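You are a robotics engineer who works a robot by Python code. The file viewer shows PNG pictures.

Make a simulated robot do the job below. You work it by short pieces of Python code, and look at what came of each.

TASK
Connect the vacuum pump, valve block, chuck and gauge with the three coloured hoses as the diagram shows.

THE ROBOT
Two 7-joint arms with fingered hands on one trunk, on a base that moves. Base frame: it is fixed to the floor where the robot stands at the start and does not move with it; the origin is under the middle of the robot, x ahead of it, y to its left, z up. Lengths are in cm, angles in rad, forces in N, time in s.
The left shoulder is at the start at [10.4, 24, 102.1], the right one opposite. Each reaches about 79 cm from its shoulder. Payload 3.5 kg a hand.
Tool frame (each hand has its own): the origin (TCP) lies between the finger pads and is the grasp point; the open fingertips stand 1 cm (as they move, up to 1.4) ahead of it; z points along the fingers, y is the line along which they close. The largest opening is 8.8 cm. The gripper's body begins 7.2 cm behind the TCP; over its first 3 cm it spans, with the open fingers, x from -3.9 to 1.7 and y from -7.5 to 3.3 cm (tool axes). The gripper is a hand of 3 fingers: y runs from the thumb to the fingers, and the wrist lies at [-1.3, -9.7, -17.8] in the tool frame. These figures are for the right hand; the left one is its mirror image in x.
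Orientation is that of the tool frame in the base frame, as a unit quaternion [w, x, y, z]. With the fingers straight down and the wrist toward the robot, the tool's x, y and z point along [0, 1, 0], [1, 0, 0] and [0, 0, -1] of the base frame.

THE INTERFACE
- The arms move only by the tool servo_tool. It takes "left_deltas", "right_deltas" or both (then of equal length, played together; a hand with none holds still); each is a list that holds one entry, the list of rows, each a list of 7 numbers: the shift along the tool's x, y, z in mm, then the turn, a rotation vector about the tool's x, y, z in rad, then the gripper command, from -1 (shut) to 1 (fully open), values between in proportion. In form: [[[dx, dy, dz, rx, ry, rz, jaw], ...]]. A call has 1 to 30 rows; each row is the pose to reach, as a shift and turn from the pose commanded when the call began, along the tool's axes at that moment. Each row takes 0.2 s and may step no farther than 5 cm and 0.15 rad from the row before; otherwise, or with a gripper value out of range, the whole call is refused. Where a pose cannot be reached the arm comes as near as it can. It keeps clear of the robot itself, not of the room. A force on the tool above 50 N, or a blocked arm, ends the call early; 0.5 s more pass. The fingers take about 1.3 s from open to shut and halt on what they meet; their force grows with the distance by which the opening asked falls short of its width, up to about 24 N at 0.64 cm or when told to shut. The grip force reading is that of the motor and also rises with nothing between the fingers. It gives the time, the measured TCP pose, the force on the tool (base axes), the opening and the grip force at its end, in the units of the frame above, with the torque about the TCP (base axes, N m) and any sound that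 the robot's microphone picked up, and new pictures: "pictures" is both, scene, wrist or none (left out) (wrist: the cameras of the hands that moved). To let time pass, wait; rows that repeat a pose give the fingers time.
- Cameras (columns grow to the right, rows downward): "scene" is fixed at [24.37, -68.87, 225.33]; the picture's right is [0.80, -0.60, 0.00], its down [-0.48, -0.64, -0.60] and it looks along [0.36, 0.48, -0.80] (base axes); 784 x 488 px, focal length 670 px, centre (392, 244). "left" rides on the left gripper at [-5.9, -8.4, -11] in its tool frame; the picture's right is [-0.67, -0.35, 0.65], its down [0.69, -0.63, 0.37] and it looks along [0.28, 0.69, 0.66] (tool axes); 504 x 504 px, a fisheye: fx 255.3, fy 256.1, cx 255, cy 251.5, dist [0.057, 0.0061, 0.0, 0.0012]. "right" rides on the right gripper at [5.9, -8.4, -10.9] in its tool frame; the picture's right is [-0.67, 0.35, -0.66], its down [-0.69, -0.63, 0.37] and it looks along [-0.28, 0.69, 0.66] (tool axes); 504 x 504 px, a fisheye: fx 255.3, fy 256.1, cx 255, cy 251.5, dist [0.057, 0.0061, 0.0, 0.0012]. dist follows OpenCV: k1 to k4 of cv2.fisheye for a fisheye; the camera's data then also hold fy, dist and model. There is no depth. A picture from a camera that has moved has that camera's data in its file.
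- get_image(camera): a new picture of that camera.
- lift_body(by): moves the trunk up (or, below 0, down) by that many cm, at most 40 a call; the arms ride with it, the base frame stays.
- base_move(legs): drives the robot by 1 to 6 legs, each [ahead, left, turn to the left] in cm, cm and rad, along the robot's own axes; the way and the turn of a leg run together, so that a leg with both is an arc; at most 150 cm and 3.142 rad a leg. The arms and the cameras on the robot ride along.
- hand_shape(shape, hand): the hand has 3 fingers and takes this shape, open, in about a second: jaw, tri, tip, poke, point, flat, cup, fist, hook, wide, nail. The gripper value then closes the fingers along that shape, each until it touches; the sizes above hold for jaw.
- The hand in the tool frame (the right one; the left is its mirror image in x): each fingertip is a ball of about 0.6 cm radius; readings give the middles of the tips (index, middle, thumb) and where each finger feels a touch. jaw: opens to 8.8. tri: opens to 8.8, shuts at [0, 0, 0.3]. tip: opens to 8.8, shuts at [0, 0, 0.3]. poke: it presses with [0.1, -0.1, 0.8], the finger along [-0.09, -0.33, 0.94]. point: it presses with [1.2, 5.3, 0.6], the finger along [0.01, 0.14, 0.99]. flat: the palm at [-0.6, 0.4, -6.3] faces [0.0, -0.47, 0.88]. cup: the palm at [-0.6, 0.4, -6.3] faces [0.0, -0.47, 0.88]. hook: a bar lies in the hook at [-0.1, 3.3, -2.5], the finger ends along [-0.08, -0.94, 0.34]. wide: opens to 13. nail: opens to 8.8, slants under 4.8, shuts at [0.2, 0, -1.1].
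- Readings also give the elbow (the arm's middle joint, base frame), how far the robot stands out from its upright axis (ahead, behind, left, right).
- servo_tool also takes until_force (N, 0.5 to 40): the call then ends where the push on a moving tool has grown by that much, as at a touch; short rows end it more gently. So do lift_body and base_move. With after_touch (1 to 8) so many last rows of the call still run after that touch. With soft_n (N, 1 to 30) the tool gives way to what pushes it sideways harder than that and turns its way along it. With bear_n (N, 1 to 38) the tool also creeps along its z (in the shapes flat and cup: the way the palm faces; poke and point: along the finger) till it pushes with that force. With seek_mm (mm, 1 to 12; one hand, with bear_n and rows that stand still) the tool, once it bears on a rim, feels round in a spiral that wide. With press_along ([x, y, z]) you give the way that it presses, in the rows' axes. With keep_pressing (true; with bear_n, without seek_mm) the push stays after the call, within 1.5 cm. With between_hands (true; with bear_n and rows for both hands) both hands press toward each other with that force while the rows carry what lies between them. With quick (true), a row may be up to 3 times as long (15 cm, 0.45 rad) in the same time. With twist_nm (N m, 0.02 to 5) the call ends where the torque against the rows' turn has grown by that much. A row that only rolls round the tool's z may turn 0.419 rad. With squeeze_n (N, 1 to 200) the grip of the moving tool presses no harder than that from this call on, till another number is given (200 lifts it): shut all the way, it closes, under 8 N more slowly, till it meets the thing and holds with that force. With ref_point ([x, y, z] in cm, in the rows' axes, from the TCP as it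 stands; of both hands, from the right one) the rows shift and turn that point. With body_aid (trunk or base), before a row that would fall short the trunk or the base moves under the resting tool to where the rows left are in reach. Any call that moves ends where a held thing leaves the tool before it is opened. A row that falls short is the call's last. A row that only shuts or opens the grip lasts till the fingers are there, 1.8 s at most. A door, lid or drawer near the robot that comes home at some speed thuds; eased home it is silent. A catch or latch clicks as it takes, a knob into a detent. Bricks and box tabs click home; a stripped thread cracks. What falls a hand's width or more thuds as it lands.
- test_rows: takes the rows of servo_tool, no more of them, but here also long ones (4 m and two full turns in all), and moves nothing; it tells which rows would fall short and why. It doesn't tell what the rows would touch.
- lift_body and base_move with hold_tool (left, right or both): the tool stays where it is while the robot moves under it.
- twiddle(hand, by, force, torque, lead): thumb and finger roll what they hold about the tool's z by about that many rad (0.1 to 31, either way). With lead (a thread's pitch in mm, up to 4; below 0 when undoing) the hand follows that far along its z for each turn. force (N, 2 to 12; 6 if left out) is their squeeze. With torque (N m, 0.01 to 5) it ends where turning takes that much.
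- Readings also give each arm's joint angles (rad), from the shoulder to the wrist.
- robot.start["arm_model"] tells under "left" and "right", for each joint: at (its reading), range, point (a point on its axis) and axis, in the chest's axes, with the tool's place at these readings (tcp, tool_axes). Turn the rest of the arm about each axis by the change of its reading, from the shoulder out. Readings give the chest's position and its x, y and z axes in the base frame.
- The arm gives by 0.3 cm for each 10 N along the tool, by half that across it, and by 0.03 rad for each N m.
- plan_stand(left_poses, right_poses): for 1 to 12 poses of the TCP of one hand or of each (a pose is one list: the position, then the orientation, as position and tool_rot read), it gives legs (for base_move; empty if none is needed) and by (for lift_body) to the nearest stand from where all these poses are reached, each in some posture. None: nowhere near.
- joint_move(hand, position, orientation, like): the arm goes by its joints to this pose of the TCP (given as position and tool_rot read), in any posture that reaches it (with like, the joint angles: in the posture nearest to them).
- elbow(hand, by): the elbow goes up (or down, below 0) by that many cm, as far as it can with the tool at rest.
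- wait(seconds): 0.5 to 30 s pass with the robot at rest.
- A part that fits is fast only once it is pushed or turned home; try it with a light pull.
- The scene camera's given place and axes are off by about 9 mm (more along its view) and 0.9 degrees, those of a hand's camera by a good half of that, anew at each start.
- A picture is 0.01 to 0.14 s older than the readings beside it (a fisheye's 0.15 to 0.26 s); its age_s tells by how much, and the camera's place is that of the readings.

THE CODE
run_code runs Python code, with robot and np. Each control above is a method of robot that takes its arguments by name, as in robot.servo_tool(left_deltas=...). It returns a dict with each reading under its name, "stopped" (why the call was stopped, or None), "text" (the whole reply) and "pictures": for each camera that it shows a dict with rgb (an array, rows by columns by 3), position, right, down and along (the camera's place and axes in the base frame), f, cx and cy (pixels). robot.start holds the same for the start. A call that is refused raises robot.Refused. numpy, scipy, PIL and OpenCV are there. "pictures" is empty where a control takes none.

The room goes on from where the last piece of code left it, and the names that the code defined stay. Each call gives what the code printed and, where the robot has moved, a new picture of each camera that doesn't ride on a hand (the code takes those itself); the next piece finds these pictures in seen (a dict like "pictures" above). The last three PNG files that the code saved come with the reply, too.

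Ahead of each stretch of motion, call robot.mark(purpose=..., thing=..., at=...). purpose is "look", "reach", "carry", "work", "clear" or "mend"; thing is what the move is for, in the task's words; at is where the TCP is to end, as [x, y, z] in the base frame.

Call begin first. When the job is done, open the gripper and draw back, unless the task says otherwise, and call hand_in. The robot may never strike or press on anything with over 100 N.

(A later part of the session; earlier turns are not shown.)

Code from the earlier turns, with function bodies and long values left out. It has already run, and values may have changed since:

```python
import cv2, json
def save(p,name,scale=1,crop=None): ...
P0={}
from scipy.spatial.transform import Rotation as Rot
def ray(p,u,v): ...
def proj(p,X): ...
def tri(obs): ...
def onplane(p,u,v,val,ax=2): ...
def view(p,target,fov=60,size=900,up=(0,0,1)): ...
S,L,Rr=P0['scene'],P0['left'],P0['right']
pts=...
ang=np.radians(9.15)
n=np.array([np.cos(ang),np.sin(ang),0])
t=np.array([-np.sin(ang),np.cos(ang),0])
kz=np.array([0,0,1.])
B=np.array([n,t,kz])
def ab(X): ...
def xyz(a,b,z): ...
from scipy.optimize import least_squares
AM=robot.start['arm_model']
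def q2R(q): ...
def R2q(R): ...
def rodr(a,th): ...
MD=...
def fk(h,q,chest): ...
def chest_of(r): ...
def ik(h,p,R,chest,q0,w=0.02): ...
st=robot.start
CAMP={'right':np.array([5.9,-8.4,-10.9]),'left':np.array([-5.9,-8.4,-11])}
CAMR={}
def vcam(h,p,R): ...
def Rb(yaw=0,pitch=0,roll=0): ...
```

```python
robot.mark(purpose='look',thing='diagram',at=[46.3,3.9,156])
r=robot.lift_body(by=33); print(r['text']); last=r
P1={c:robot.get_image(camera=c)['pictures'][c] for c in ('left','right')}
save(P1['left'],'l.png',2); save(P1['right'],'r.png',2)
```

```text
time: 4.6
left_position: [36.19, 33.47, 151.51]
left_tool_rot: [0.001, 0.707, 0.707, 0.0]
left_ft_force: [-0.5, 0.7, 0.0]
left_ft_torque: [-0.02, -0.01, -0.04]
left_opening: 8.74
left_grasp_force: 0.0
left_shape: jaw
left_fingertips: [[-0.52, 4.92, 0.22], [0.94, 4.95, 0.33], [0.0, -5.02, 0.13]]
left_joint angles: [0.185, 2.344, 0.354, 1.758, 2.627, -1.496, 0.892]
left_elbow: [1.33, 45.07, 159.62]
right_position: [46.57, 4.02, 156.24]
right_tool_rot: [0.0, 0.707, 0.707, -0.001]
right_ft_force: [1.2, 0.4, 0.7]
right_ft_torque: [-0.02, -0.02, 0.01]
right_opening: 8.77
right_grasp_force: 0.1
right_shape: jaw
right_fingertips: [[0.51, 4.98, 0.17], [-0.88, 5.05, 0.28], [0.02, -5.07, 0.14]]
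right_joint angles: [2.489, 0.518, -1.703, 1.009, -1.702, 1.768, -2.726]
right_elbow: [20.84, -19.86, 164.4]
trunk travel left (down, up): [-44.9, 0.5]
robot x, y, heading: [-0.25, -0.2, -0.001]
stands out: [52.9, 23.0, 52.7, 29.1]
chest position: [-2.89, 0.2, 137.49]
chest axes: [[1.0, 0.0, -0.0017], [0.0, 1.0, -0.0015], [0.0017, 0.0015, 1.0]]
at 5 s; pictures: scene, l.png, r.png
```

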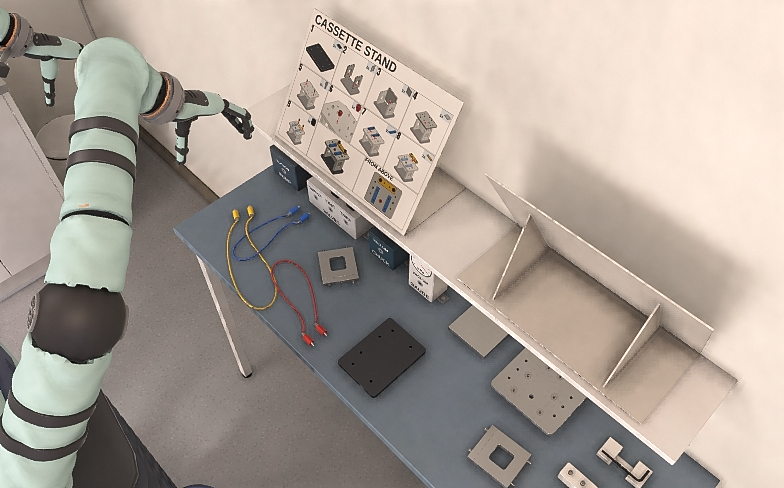

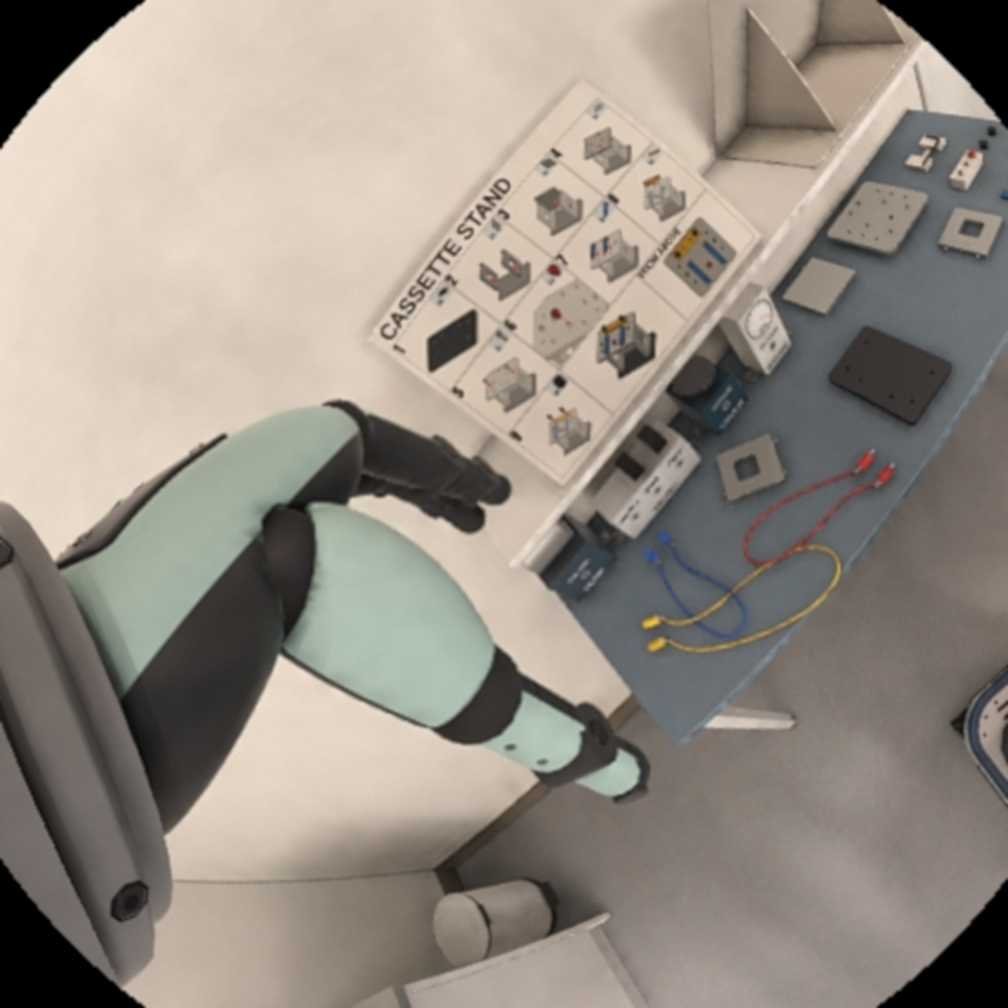

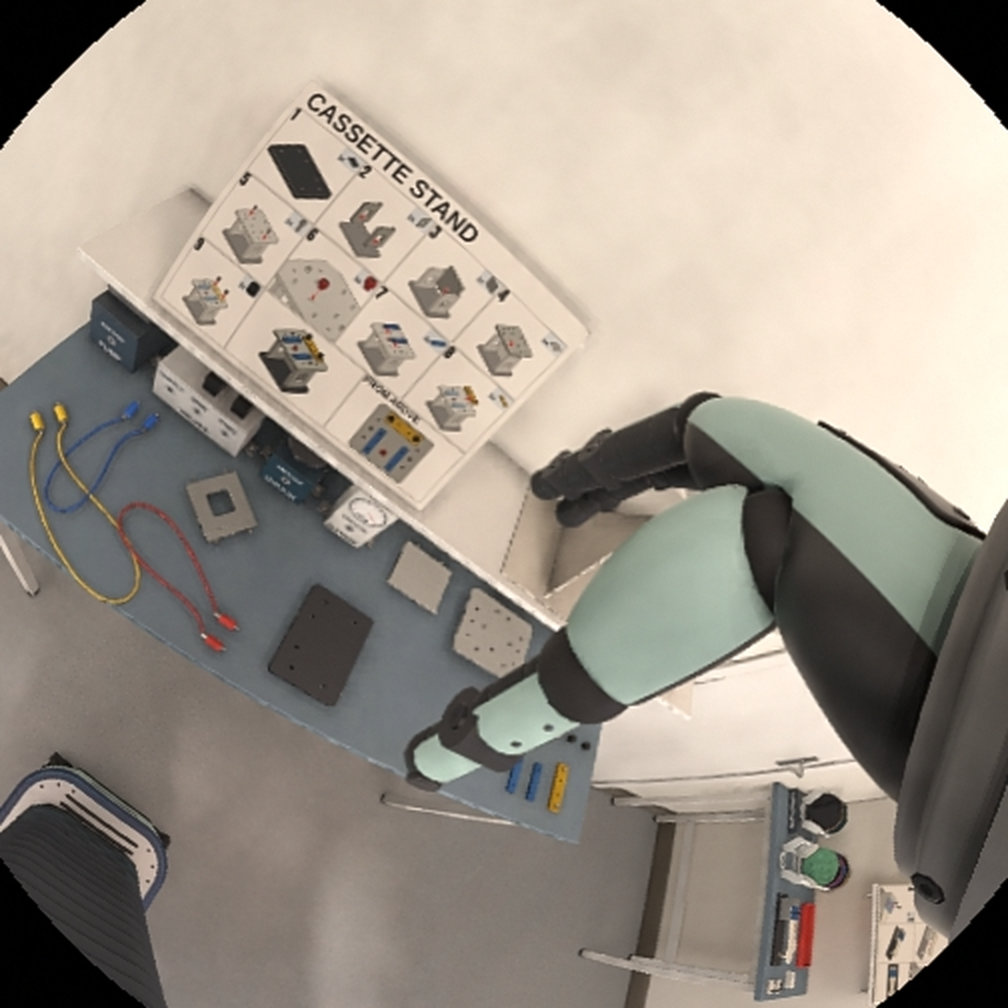

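```python
o,d=ray(P1['right'],905/2,940/2); print(d)
save(view(P1['right'],o+100*d,35),'a.png')
save(view(P1['right'],o+100*d-[0,0,30],80),'b.png')
for uv in [(582/2,953/2),(612/2,800/2)]:
    X=onplane(P1['right'],*uv,0); print(X,ab(X))
for uv in [(58/2,757/2),(168/2,838/2),(110/2,785/2)]:
    X=onplane(P1['right'],*uv,10); print(X,ab(X))
print(tri([(P1['right'],582/2,953/2),(P0['right'],641/2,968/2)]))
```

```text
[ 0.13 -0.98 -0.17]
[  46.32 -196.09    0.  ] [  14.55 -200.97    0.  ]
[ 118.94 -184.88    0.  ] [  88.03 -201.44    0.  ]
[21.74 16.48 10.  ] [24.08 12.81 10.  ]
[ 21.75 -18.63  10.  ] [ 18.51 -21.85  10.  ]
[24.42  1.66 10.  ] [24.37 -2.25 10.  ]
(array([  46.16, -199.85,   -3.05]), [0.31, 0.31])
at 5 s; pictures: a.png, b.png
```

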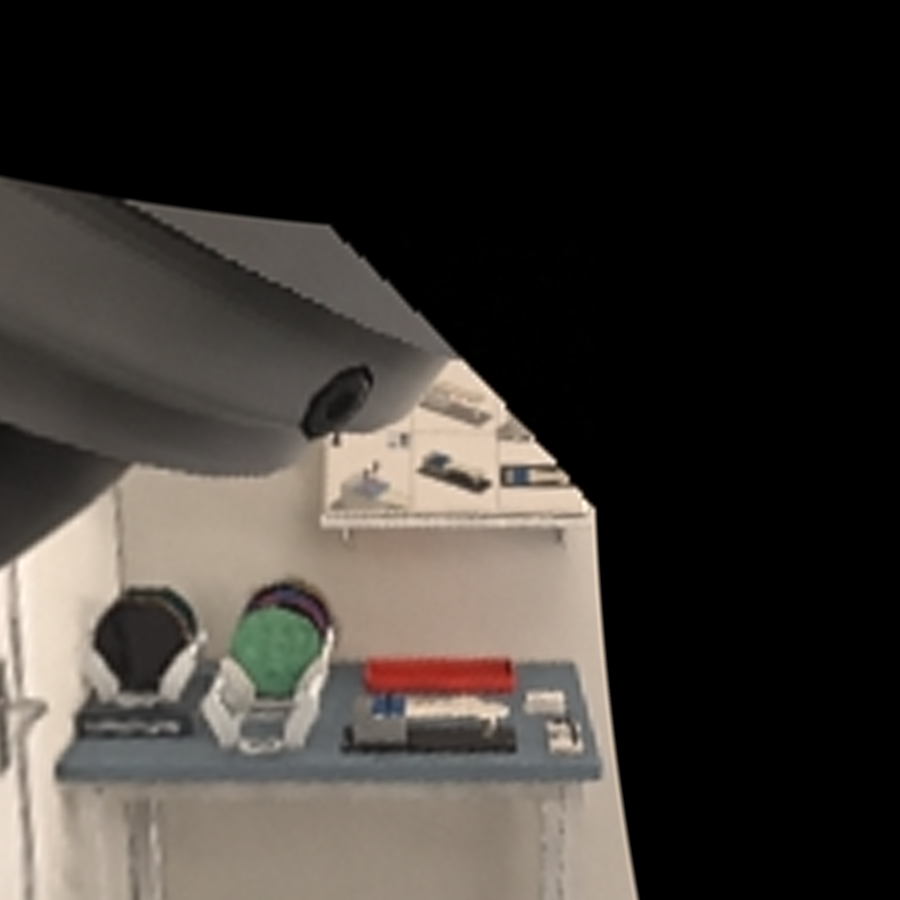

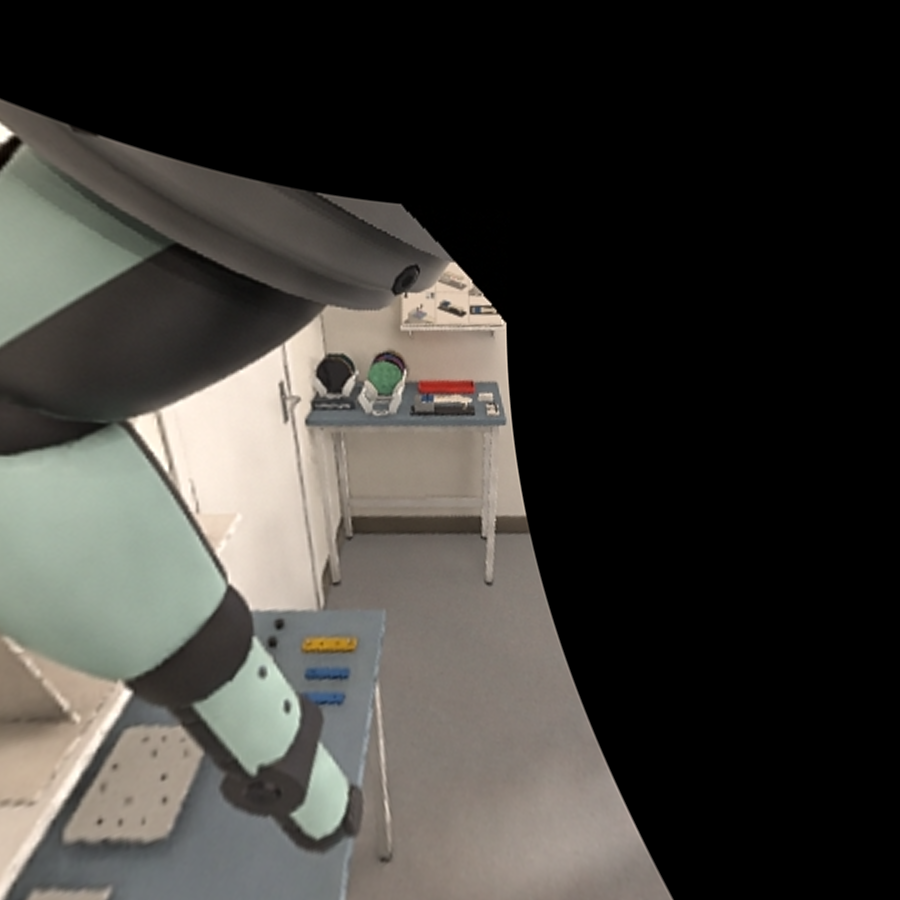

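```python
from scipy.ndimage import distance_transform_edt, map_coordinates
from scipy.optimize import minimize
mask=np.zeros((504,504),np.uint8); cv2.circle(mask,(255,251),300,1,-1)
poly=np.array([(525,480),(600,425),(700,388),(830,415),(985,500),(1008,495),(1008,940),(930,940),(890,800),(800,690),(775,635),(700,690),(600,730),(420,795),(400,760),(450,695),(540,650),(580,580),(640,520),(560,530)])/2
cv2.fillPoly(mask,[poly.astype(np.int32)],0); mask[0]=mask[-1]=0; mask[:,0]=mask[:,-1]=0
pad=np.pad(mask,400); sd=distance_transform_edt(pad)-distance_transform_edt(1-pad)
def free(uv): return map_coordinates(sd,[uv[...,1]+400,uv[...,0]+400],order=1,mode='nearest')
ch_rel=(np.array([-2.64,0.4,137.49]),np.eye(3))
def chest_at(a,b,yaw,rel=ch_rel):
    Rz=Rot.from_rotvec([0,0,ang+yaw]).as_matrix(); return xyz(a,b,0)+Rz@rel[0],Rz@rel[1]
board=np.array([xyz(79.7+14.3*s,b,142.5-26.3*s) for s in (0.08,0.5,0.92) for b in (-31,-40,-50,-60,-70)])
nb=0.879*n+0.478*kz
HP=np.array([[0,6.2,0.9],[0,-5.7,0.9],[0,6.2,-5],[0,-5,-5]])
def ev(x,verbose=False):
    q=x[:7]; ch=chest_at(*x[7:10]); p,R,P=fk('right',q,ch); c=vcam('right',p,R)
    fr=free(proj(c,board)); D=c['position']-board; dist=np.linalg.norm(D,axis=1); res=255*(D@nb)/dist**2
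    sph=[(p+R@h,1.5) for h in HP]+[(c['position'],3.5),(P[5],7),(P[6],6),(P[3],7),((P[3]+P[5])/2,6)]
    pen=0;cl=[]
    for X,r in sph:
        A=ab(X); w=94-A[0]-r; e=max(A[2]-r-143,74-A[0]-r) ; cl.append((round(w,1),round(e,1))); pen+=min(w-3.5,0)**2+min(e-3.5,0)**2
    lim=np.minimum(q-MD['right']['rng'][:,0],MD['right']['rng'][:,1]-q)
    cost=-3*np.mean(np.log(np.maximum(res,.05)))+0.002*np.sum(np.minimum(fr-8,0)**2)+pen+20*np.sum(np.minimum(lim-.2,0)**2)+max(x[7]-31,0)**2+0.02*np.sum((q-qn)**2)+0.6*x[9]**2+0.0004*(x[8]-0)**2+20*min(q[3]-.4,0)**2
    if verbose: print('cost %.2f'%cost,'base',x[7:],'q',q,'\n tcp',ab(p),'cam',ab(c['position']),'wrist',ab(P[5]),'elbow',ab(P[3]),'\n z',B@R[:,2],'y',B@R[:,1],'\n free',fr.round(),'\n res',res.round(1),cl)
    return cost
qn=np.array(last['right_joint angles']); rng=np.random.default_rng(0); sols=[]
for i in range(10):
    R=Rb(rng.uniform(-120,-40),rng.uniform(0,60)); p=xyz(85,-45,158)-R@CAMP['right']; b0=[30,rng.uniform(-25,0),rng.uniform(0,.4)]
    q,e=ik('right',p,R,chest_at(*b0),qn+rng.normal(0,.3,7))
    s=minimize(ev,np.r_[q,b0],method='BFGS',options=dict(maxiter=120)); sols.append((s.fun,s.x))
sols.sort(key=lambda s:s[0])
for f,x in sols[:5]: ev(x,True)
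```

```text
cost -3.29 base [31.01 -7.39  0.1 ] q [ 2.22  1.19 -2.29  0.51 -1.45  2.66 -2.49] 
 tcp [ 82.08 -43.06 154.03] cam [ 87.07 -51.47 165.35] wrist [ 79.24 -55.59 169.72] elbow [ 55.12 -45.85 157.54] 
 z [ 0.18  0.91 -0.37] y [-0.16 -0.35 -0.92] 
 free [ 57.  14.  42.  84.   8.  74.  73.  98.  63.   8.  99. 110. 103.  55.
  10.] 
 res [4.1 5.6 6.7 6.  4.4 2.6 3.1 3.4 3.2 2.7 1.7 1.9 2.  1.9 1.7] [(np.float64(11.3), np.float64(3.5)), (np.float64(9.3), np.float64(14.5)), (np.float64(12.3), np.float64(5.7)), (np.float64(10.5), np.float64(16.0)), (np.float64(3.4), np.float64(18.9)), (np.float64(7.8), np.float64(19.7)), (np.float64(8.5), np.float64(16.0)), (np.float64(31.9), np.float64(11.9)), (np.float64(20.8), np.float64(14.6))]
cost -3.28 base [31.01 -5.21  0.14] q [ 2.26  1.25 -2.36  0.51 -1.48  2.66 -2.49] 
 tcp [ 82.39 -42.53 154.01] cam [ 87.07 -50.84 165.53] wrist [ 79.1  -54.6  169.97] elbow [ 55.32 -44.14 157.69] 
 z [ 0.21  0.9  -0.39] y [-0.17 -0.36 -0.92] 
 free [ 52.  10.  43.  81.   8.  71.  69.  97.  64.   8.  95. 106. 106.  58.
  12.] 
 res [4.2 5.7 6.6 5.9 4.3 2.6 3.1 3.4 3.2 2.7 1.7 1.9 2.  1.9 1.7] [(np.float64(11.0), np.float64(3.5)), (np.float64(8.9), np.float64(14.4)), (np.float64(12.2), np.float64(5.8)), (np.float64(10.3), np.float64(16.1)), (np.float64(3.4), np.float64(19.0)), (np.float64(7.9), np.float64(20.0)), (np.float64(8.6), np.float64(16.2)), (np.float64(31.7), np.float64(11.7)), (np.float64(20.8), np.float64(14.8))]
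cost -3.16 base [ 29.81 -17.91   0.03] q [ 1.97  1.05 -1.3   0.74 -2.07  2.66 -2.04] 
 tcp [ 81.43 -42.54 153.84] cam [ 87.06 -49.72 165.69] wrist [ 79.51 -53.57 170.74] elbow [ 55.42 -55.   155.15] 
 z [ 0.14  0.87 -0.46] y [-0.19 -0.44 -0.88] 
 free [ 60.  28.  48.  86.  21.  91.  81. 103.  69.  17. 113. 116. 109.  63.
  20.] 
 res [4.4 5.8 6.6 5.7 4.1 2.7 3.2 3.4 3.1 2.6 1.7 1.9 2.  1.9 1.7] [(np.float64(12.1), np.float64(3.5)), (np.float64(9.9), np.float64(13.9)), (np.float64(12.9), np.float64(6.2)), (np.float64(10.8), np.float64(16.1)), (np.float64(3.4), np.float64(19.2)), (np.float64(7.5), np.float64(20.7)), (np.float64(8.5), np.float64(16.8)), (np.float64(31.6), np.float64(11.6)), (np.float64(20.5), np.float64(13.9))]
cost -0.91 base [30.72 -2.18 -0.01] q [ 2.33  1.11 -1.69  0.4  -1.87  1.63 -2.76] 
 tcp [ 84.78 -48.46 169.47] cam [ 76.88 -43.14 181.01] wrist [ 68.36 -48.12 181.38] elbow [ 49.59 -39.5  161.41] 
 z [ 0.55  0.37 -0.75] y [ 0.62 -0.78  0.06] 
 free [ 7. 32. 55. 40. 26. 39. 51. 31. 22. 13. 60. 38. 16. 10.  3.] 
 res [2.2 2.4 2.4 2.1 1.7 1.4 1.5 1.4 1.3 1.2 0.9 1.  1.  0.9 0.8] [(np.float64(3.4), np.float64(24.7)), (np.float64(10.8), np.float64(23.9)), (np.float64(6.6), np.float64(29.1)), (np.float64(13.5), np.float64(28.4)), (np.float64(13.6), np.float64(34.5)), (np.float64(18.6), np.float64(31.4)), (np.float64(15.2), np.float64(29.3)), (np.float64(37.4), np.float64(17.4)), (np.float64(29.0), np.float64(22.4))]
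cost -0.86 base [31.05  2.95  0.05] q [ 2.64  1.35 -2.38  0.85 -1.51  1.29 -2.68] 
 tcp [ 84.57 -46.88 165.24] cam [ 76.6  -39.69 175.66] wrist [ 68.35 -44.88 177.26] elbow [ 44.96 -38.98 161.65] 
 z [ 0.51  0.24 -0.82] y [ 0.66 -0.73  0.2 ] 
 free [ 7. 32. 50. 42. 33. 40. 60. 27. 22. 18. 59. 70. 25.  9.  7.] 
 res [2.5 2.7 2.4 2.  1.5 1.4 1.5 1.4 1.3 1.1 0.9 0.9 0.9 0.8 0.7] [(np.float64(3.4), np.float64(21.3)), (np.float64(11.2), np.float64(18.8)), (np.float64(6.4), np.float64(26.1)), (np.float64(13.8), np.float64(23.8)), (np.float64(13.9), np.float64(29.2)), (np.float64(18.6), np.float64(27.3)), (np.float64(15.2), np.float64(25.3)), (np.float64(42.0), np.float64(22.0)), (np.float64(31.3), np.float64(20.5))]
at 5 s; pictures: none, as the robot has not moved
```

```python
def leg_to(r,x,y,hd):
    x0,y0,h0=r['robot x, y, heading']; th=hd-h0
    d=np.array([[np.cos(h0),np.sin(h0)],[-np.sin(h0),np.cos(h0)]])@np.array([x-x0,y-y0])
    if abs(th)>1e-4:
        V=np.array([[np.sin(th),-(1-np.cos(th))],[1-np.cos(th),np.sin(th)]])/th; d=np.linalg.solve(V,d)
    return [float(d[0]),float(d[1]),float(th)]
xl=sols[0][1]; T=xyz(xl[7],xl[8],0)
lg=leg_to(last,T[0],T[1],ang+xl[9]); print(T,lg)
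pl,Rl,_=fk('right',xl[:7],chest_at(*xl[7:]))
robot.mark(purpose='look',thing='diagram',at=pl.round(1).tolist())
r=robot.base_move(legs=[lg]); print(r['text']); last=r
P2={c:robot.get_image(camera=c)['pictures'][c] for c in ('left','right')}
save(P2['left'],'l.png',2); save(P2['right'],'r.png',2)
```

```text
[31.79 -2.36  0.  ] [31.591124459544304, -6.270392920702643, 0.25917903732418585]
time: 7.4
left_position: [58.68, 38.97, 151.64]
left_tool_rot: [-0.001, 0.614, 0.789, -0.001]
left_ft_force: [-0.7, 0.2, 0.0]
left_ft_torque: [-0.01, -0.06, -0.02]
left_opening: 8.74
left_grasp_force: 0.1
left_shape: jaw
left_fingertips: [[-0.52, 4.92, 0.22], [0.94, 4.95, 0.33], [0.0, -5.02, 0.13]]
left_joint angles: [0.18, 2.349, 0.358, 1.751, 2.635, -1.501, 0.888]
left_elbow: [21.83, 41.23, 159.64]
right_position: [75.94, 12.69, 156.28]
right_tool_rot: [-0.001, 0.614, 0.789, -0.001]
right_ft_force: [0.0, 0.2, -0.1]
right_ft_torque: [0.0, 0.0, 0.01]
right_opening: 8.77
right_grasp_force: 0.0
right_shape: jaw
right_fingertips: [[0.51, 4.98, 0.17], [-0.88, 5.05, 0.28], [0.02, -5.07, 0.14]]
right_joint angles: [2.491, 0.518, -1.703, 1.005, -1.7, 1.77, -2.73]
right_elbow: [56.5, -16.25, 164.38]
trunk travel left (down, up): [-44.8, 0.7]
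robot x, y, heading: [31.38, -2.61, 0.247]
stands out: [53.1, 24.2, 52.5, 29.1]
chest position: [28.97, -2.96, 137.25]
chest axes: [[0.9696, 0.2448, -0.0036], [-0.2448, 0.9696, -0.0011], [0.0032, 0.002, 1.0]]
at 7 s; pictures: scene, l.png, r.png
```

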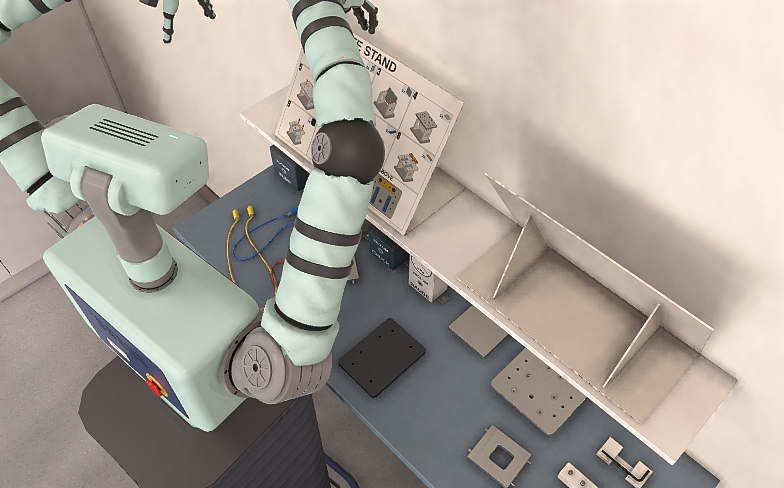

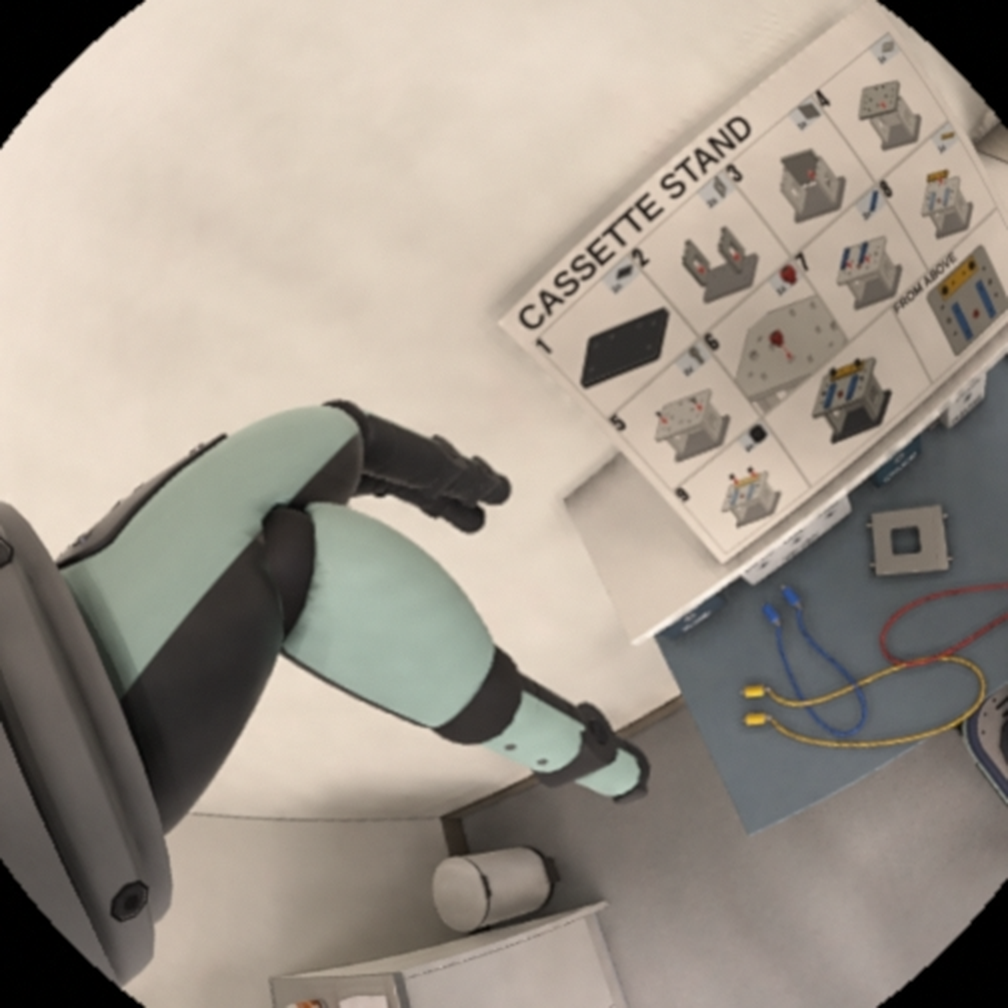

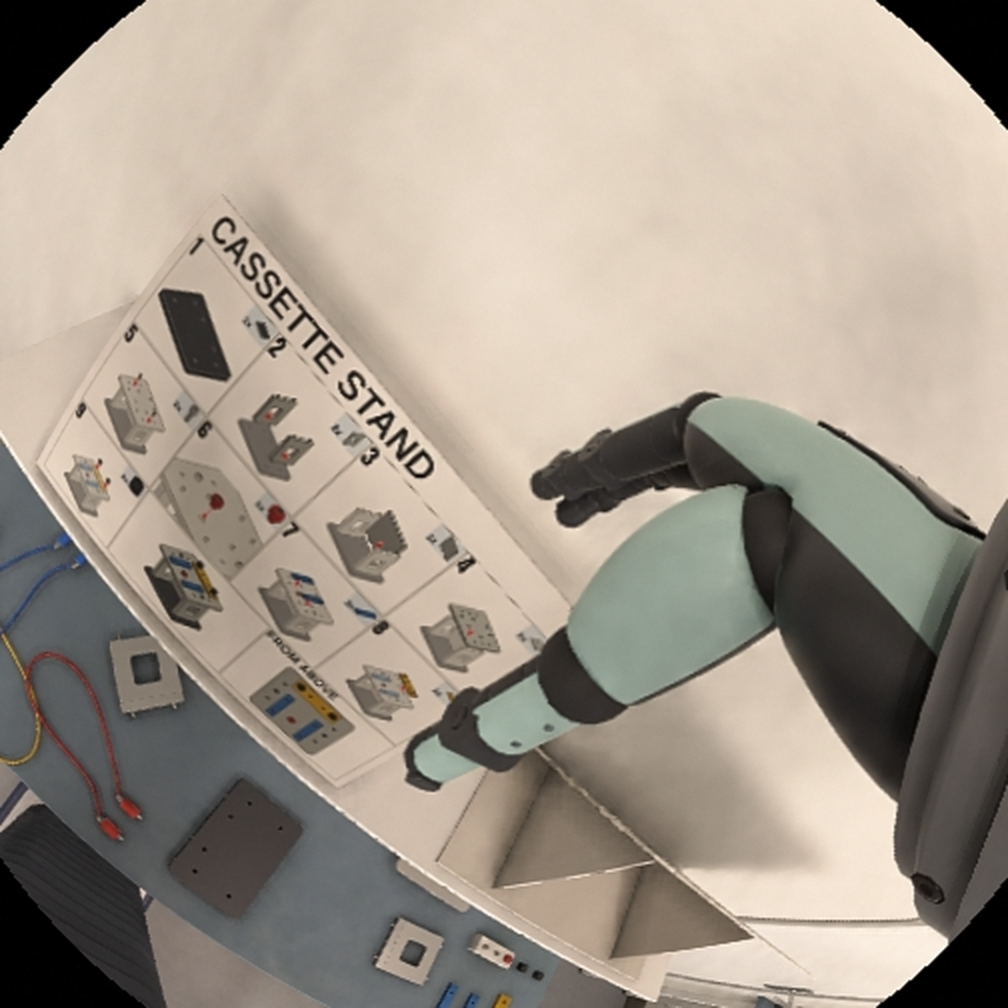

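```python
X,e=tri([(P2['left'],563/2,498/2),(P1['right'],192/2,188/2)]); print('shelf back left',ab(X),e)
X,e=tri([(P2['left'],634/2,642/2),(P1['right'],78/2,250/2),(P1['left'],510/2,565/2)]); print('shelf front left',ab(X),e)
X,e=tri([(P2['left'],497/2,322/2),(P1['right'],310/2,82/2),(P1['left'],365/2,338/2),(P2['right'],221/2,195/2)]); print('e1 TL',ab(X),e)
X,e=tri([(P2['left'],750/2,833/2),(P1['left'],678/2,745/2)]); print('table FL',ab(X),e)
from scipy.spatial.transform import Slerp
def pose(r,h): return np.array(r[h+'_position'],float),q2R(r[h+'_tool_rot'])
def rows_from(p0,R0,poses,jaws):
    if np.isscalar(jaws): jaws=[jaws]*len(poses)
    return [[float(v) for v in np.r_[10*R0.T@(p-p0),Rot.from_matrix(R0.T@R).as_rotvec(),j]] for (p,R),j in zip(poses,jaws)]
def resample(dense,step=3.5,rstep=0.12,nmin=2,ease=True):
    s=[0]
    for (p0,R0),(p1,R1) in zip(dense[:-1],dense[1:]):
        s.append(s[-1]+max(np.linalg.norm(p1-p0)/step,Rot.from_matrix(R0.T@R1).magnitude()/rstep,1e-6))
    s=np.array(s); N=max(nmin,int(np.ceil(s[-1]+(1.3 if ease else 0))))
    w=np.ones(N)
    if ease and N>=3: w[0]=.55; w[-1]=.4
    if ease and N>=6: w[-2]=.8
    u=np.cumsum(w)/w.sum()*s[-1]; u[-1]=s[-1]; u=np.minimum(u,s[-1])
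    sl=Slerp(s,Rot.from_matrix([R for p,R in dense])); Pp=np.array([p for p,R in dense])
    return [(np.array([np.interp(x,s,Pp[:,i]) for i in range(3)]),sl(x).as_matrix()) for x in u]
ch=chest_of(last); q0=np.array(last['right_joint angles'])
q1,e=ik('right',pl-0.7*n,Rl,ch,xl[:7]); print(q1,e)
dense=[]
for s in np.linspace(0,1,21):
    p,R,P=fk('right',q0+(q1-q0)*s,ch); dense.append((p,R))
    print('%.2f'%s,ab(p),'cam',ab(p+R@CAMP['right']),'fing',ab(p+R@HP[0]),'wrist',ab(P[5]))
o,d=ray(P2['left'],340/2,995/2); save(view(P2['left'],o+100*d,35),'a.png')
```

```text
shelf back left [ 97.    39.33 116.68] [0.09, 0.09]
shelf front left [ 76.77  40.31 115.41] [0.26, 0.31, 0.26]
e1 TL [ 92.84  28.   142.52] [0.16, 0.13, 0.12, 0.09]
table FL [53.95 48.68 83.23] [0.09, 0.09]
[ 2.24  1.2  -2.27  0.55 -1.44  2.62 -2.43] 2.173498551118591e-05
0.00 [ 76.47   0.27 156.43] cam [ 67.64   5.24 167.43] fing [ 82.64   0.82 155.53] wrist [ 66.93  -1.91 174.2 ]
0.05 [ 77.55  -2.07 156.59] cam [ 69.73   3.22 168.19] fing [ 83.71  -2.04 155.42] wrist [ 68.67  -4.12 174.71]
0.10 [ 78.53  -4.4  156.7 ] cam [ 71.76   1.06 168.87] fing [ 84.59  -4.88 155.23] wrist [ 70.32  -6.43 175.14]
0.15 [ 79.38  -6.73 156.76] cam [ 73.71  -1.23 169.46] fing [ 85.31  -7.68 154.97] wrist [ 71.87  -8.83 175.48]
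0.20 [ 80.13  -9.04 156.77] cam [ 75.57  -3.65 169.95] fing [ 85.86 -10.44 154.65] wrist [ 73.32 -11.32 175.74]
0.25 [ 80.78 -11.34 156.74] cam [ 77.34  -6.19 170.35] fing [ 86.26 -13.15 154.28] wrist [ 74.66 -13.89 175.91]
0.30 [ 81.33 -13.62 156.67] cam [ 78.99  -8.83 170.65] fing [ 86.5  -15.78 153.87] wrist [ 75.88 -16.53 175.99]
0.35 [ 81.79 -15.88 156.58] cam [ 80.52 -11.58 170.84] fing [ 86.62 -18.35 153.43] wrist [ 76.98 -19.22 175.99]
0.40 [ 82.17 -18.11 156.45] cam [ 81.92 -14.42 170.94] fing [ 86.61 -20.83 152.96] wrist [ 77.95 -21.97 175.91]
0.45 [ 82.46 -20.32 156.3 ] cam [ 83.18 -17.35 170.94] fing [ 86.48 -23.23 152.49] wrist [ 78.79 -24.77 175.75]
0.50 [ 82.67 -22.5  156.14] cam [ 84.3  -20.34 170.85] fing [ 86.25 -25.55 152.  ] wrist [ 79.49 -27.59 175.51]
0.55 [ 82.82 -24.65 155.96] cam [ 85.27 -23.39 170.66] fing [ 85.94 -27.77 151.51] wrist [ 80.06 -30.44 175.2 ]
0.60 [ 82.89 -26.78 155.76] cam [ 86.08 -26.49 170.38] fing [ 85.54 -29.92 151.03] wrist [ 80.48 -33.3  174.82]
0.65 [ 82.9  -28.88 155.56] cam [ 86.72 -29.63 170.  ] fing [ 85.07 -31.98 150.56] wrist [ 80.75 -36.17 174.37]
0.70 [ 82.86 -30.96 155.35] cam [ 87.19 -32.78 169.55] fing [ 84.54 -33.95 150.11] wrist [ 80.88 -39.03 173.85]
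0.75 [ 82.75 -33.02 155.14] cam [ 87.49 -35.95 169.02] fing [ 83.96 -35.86 149.68] wrist [ 80.86 -41.88 173.28]
0.80 [ 82.58 -35.06 154.92] cam [ 87.62 -39.11 168.41] fing [ 83.34 -37.68 149.28] wrist [ 80.69 -44.71 172.66]
0.85 [ 82.37 -37.08 154.7 ] cam [ 87.57 -42.25 167.73] fing [ 82.68 -39.45 148.91] wrist [ 80.37 -47.5  171.98]
0.90 [ 82.09 -39.09 154.48] cam [ 87.34 -45.37 166.99] fing [ 81.99 -41.15 148.56] wrist [ 79.9  -50.25 171.27]
0.95 [ 81.76 -41.08 154.25] cam [ 86.94 -48.44 166.2 ] fing [ 81.28 -42.8  148.25] wrist [ 79.29 -52.95 170.51]
1.00 [ 81.38 -43.06 154.03] cam [ 86.37 -51.47 165.35] fing [ 80.55 -44.4  147.97] wrist [ 78.54 -55.59 169.72]
at 7 s; pictures: a.png
```

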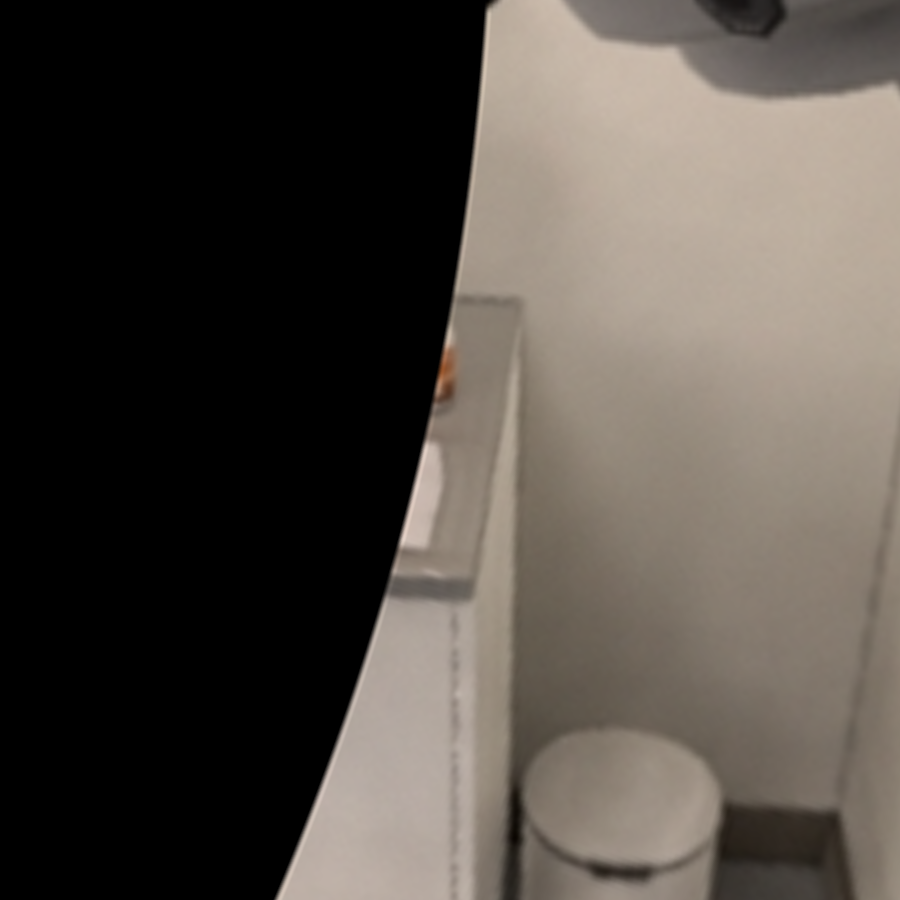

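```python
q1,e=ik('right',pl,Rl,ch,xl[:7])
p0,R0=pose(last,'right')
dense=[(p0,R0)]+[fk('right',q0+(q1-q0)*s,ch)[:2] for s in np.linspace(0,1,21)[1:]]
poses=resample(dense,4,0.13); rows=rows_from(p0,R0,poses,1.0); print(len(rows))
tr=robot.test_rows(right_deltas=[rows]); print(tr['text'])
```

```text
19
every row is in reach
right fingertips at the last pose, as now bent (base frame): [[87.5, -31.3, 149.6], [86.1, -31.2, 149.6], [88.0, -27.8, 158.8]]
at 7 s; pictures: scene
```

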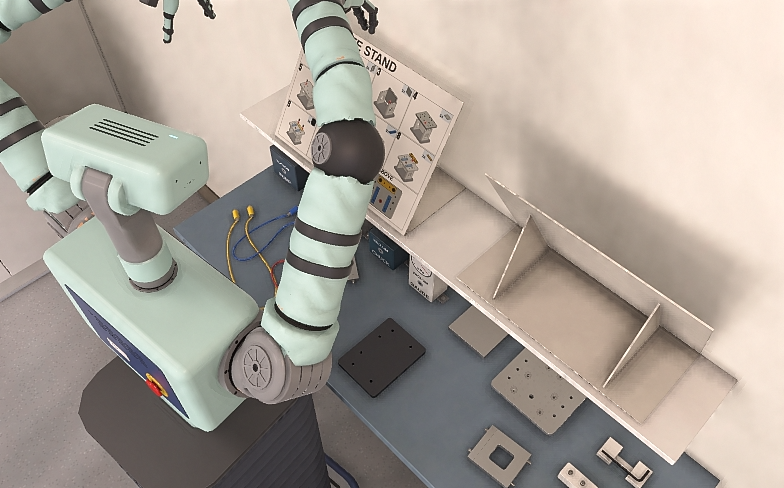

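```python
robot.mark(purpose='look',thing='diagram',at=pl.round(1).tolist())
r=robot.servo_tool(right_deltas=[rows]); print(r['text']); last=r
CMD={'right':poses[-1],'left':pose(r,'left')}
P3=robot.get_image(camera='right')['pictures']['right']
save(P3,'r.png',2)
def rectify(p,O,U,V,W,H,s):
    uu,vv=np.meshgrid(np.arange(int(W*s))/s,np.arange(int(H*s))/s)
    m=proj(p,O+uu[...,None]*U+vv[...,None]*V).astype(np.float32)
    return cv2.remap(p['rgb'],m[...,0],m[...,1],cv2.INTER_CUBIC)
save(rectify(P3,xyz(79.5,-76,145),t,(14.3*n-26.3*kz)/29.9,52,36,22),'a.png')
```

```text
time: 12.3
left_position: [58.54, 38.64, 151.64]
left_tool_rot: [-0.001, 0.615, 0.789, 0.0]
left_ft_force: [1.0, -0.3, -0.2]
left_ft_torque: [-0.01, -0.02, 0.03]
left_opening: 8.74
left_grasp_force: 0.0
left_shape: jaw
left_fingertips: [[-0.52, 4.92, 0.22], [0.94, 4.95, 0.33], [0.0, -5.02, 0.13]]
left_joint angles: [0.18, 2.349, 0.358, 1.751, 2.634, -1.499, 0.887]
left_elbow: [21.57, 41.27, 159.67]
right_position: [87.42, -29.74, 154.12]
right_tool_rot: [-0.56, 0.827, -0.054, -0.016]
right_ft_force: [-0.2, -0.6, -0.3]
right_ft_torque: [0.0, 0.02, 0.0]
right_opening: 8.77
right_grasp_force: 0.1
right_shape: jaw
right_fingertips: [[0.51, 4.98, 0.17], [-0.88, 5.05, 0.28], [0.02, -5.07, 0.14]]
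right_joint angles: [2.194, 1.201, -2.145, 0.511, -1.593, 2.709, -2.489]
right_elbow: [61.32, -37.48, 157.21]
right joints allow a turn about the tool's z of: [0.0, -1.745]
trunk travel left (down, up): [-44.8, 0.7]
robot x, y, heading: [31.36, -2.61, 0.247]
stands out: [53.7, 24.2, 52.3, 58.2]
chest position: [28.89, -3.25, 137.34]
chest axes: [[0.9696, 0.2448, -0.0016], [-0.2448, 0.9696, 0.0003], [0.0016, 0.0001, 1.0]]
at 12 s; pictures: scene, r.png, a.png
```

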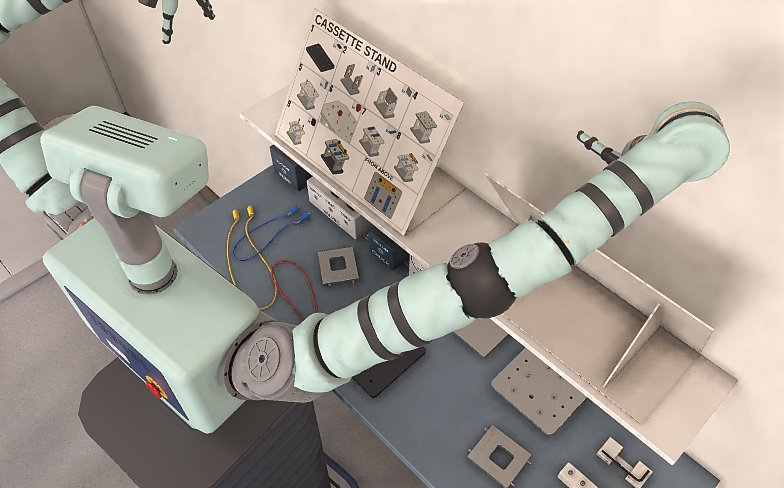

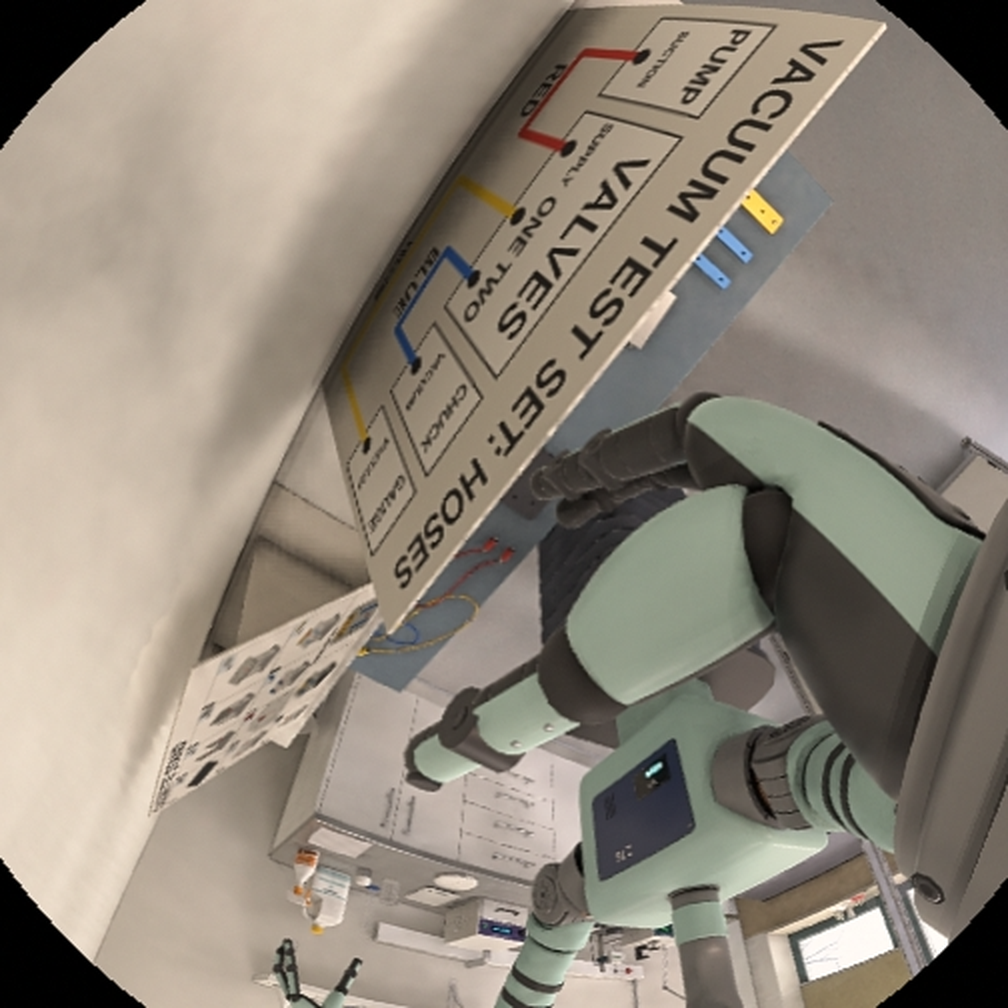

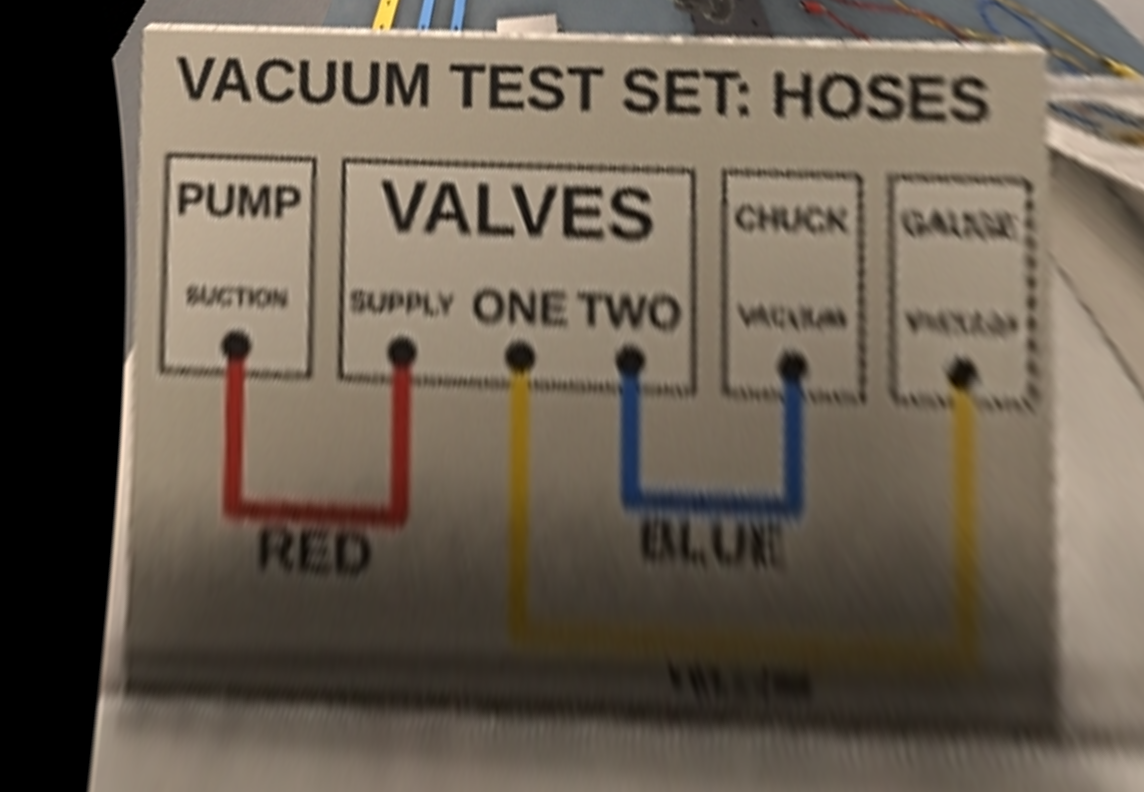

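```python
SC=[robot.get_image(camera='scene')['pictures']['scene'] for _ in range(6)]
S3=dict(SC[0]); S3['rgb']=np.mean([s['rgb'] for s in SC],0).astype(np.uint8)
P3l=robot.get_image(camera='left')['pictures']['left']
VIEWS=[('scene',S3),('left',P0['left']),('right',P0['right']),('left',P1['left']),('right',P1['right']),('left',P2['left']),('right',P2['right']),('right',P3)]
COR={c:np.zeros(6) for c in ('scene','left','right')}
def cor(c,p,x=None):
    x=COR[c] if x is None else x
    C=np.array([p['right'],p['down'],p['along']]).T; u,_,vt=np.linalg.svd(C); C=u@vt
    d=dict(p); d['position']=np.array(p['position'])+C@x[:3]; C=C@Rot.from_rotvec(x[3:]).as_matrix()
    d.update(right=C[:,0],down=C[:,1],along=C[:,2]); return d
planes={'poster':(xyz(93,30,143),-t,(-15*n-26*kz)/30.02,47,33,14),
        'table':(xyz(97,50,83.8),-t,-n,140,46,10),
        'front':(xyz(85.3,47,101),-t,-kz,68,19,14)}
ims=[rectify(p,*planes['front']) for c,p in VIEWS[:5]]
save(np.vstack(ims),'a.png')
ims=[rectify(p,xyz(92,52,83.8),-t,-n,70,42,11) for c,p in [VIEWS[i] for i in (0,2,4,5)]]
save(np.vstack([np.hstack(ims[:2]),np.hstack(ims[2:])]),'b.png')
```

```text
at 12 s; pictures: a.png, b.png
```

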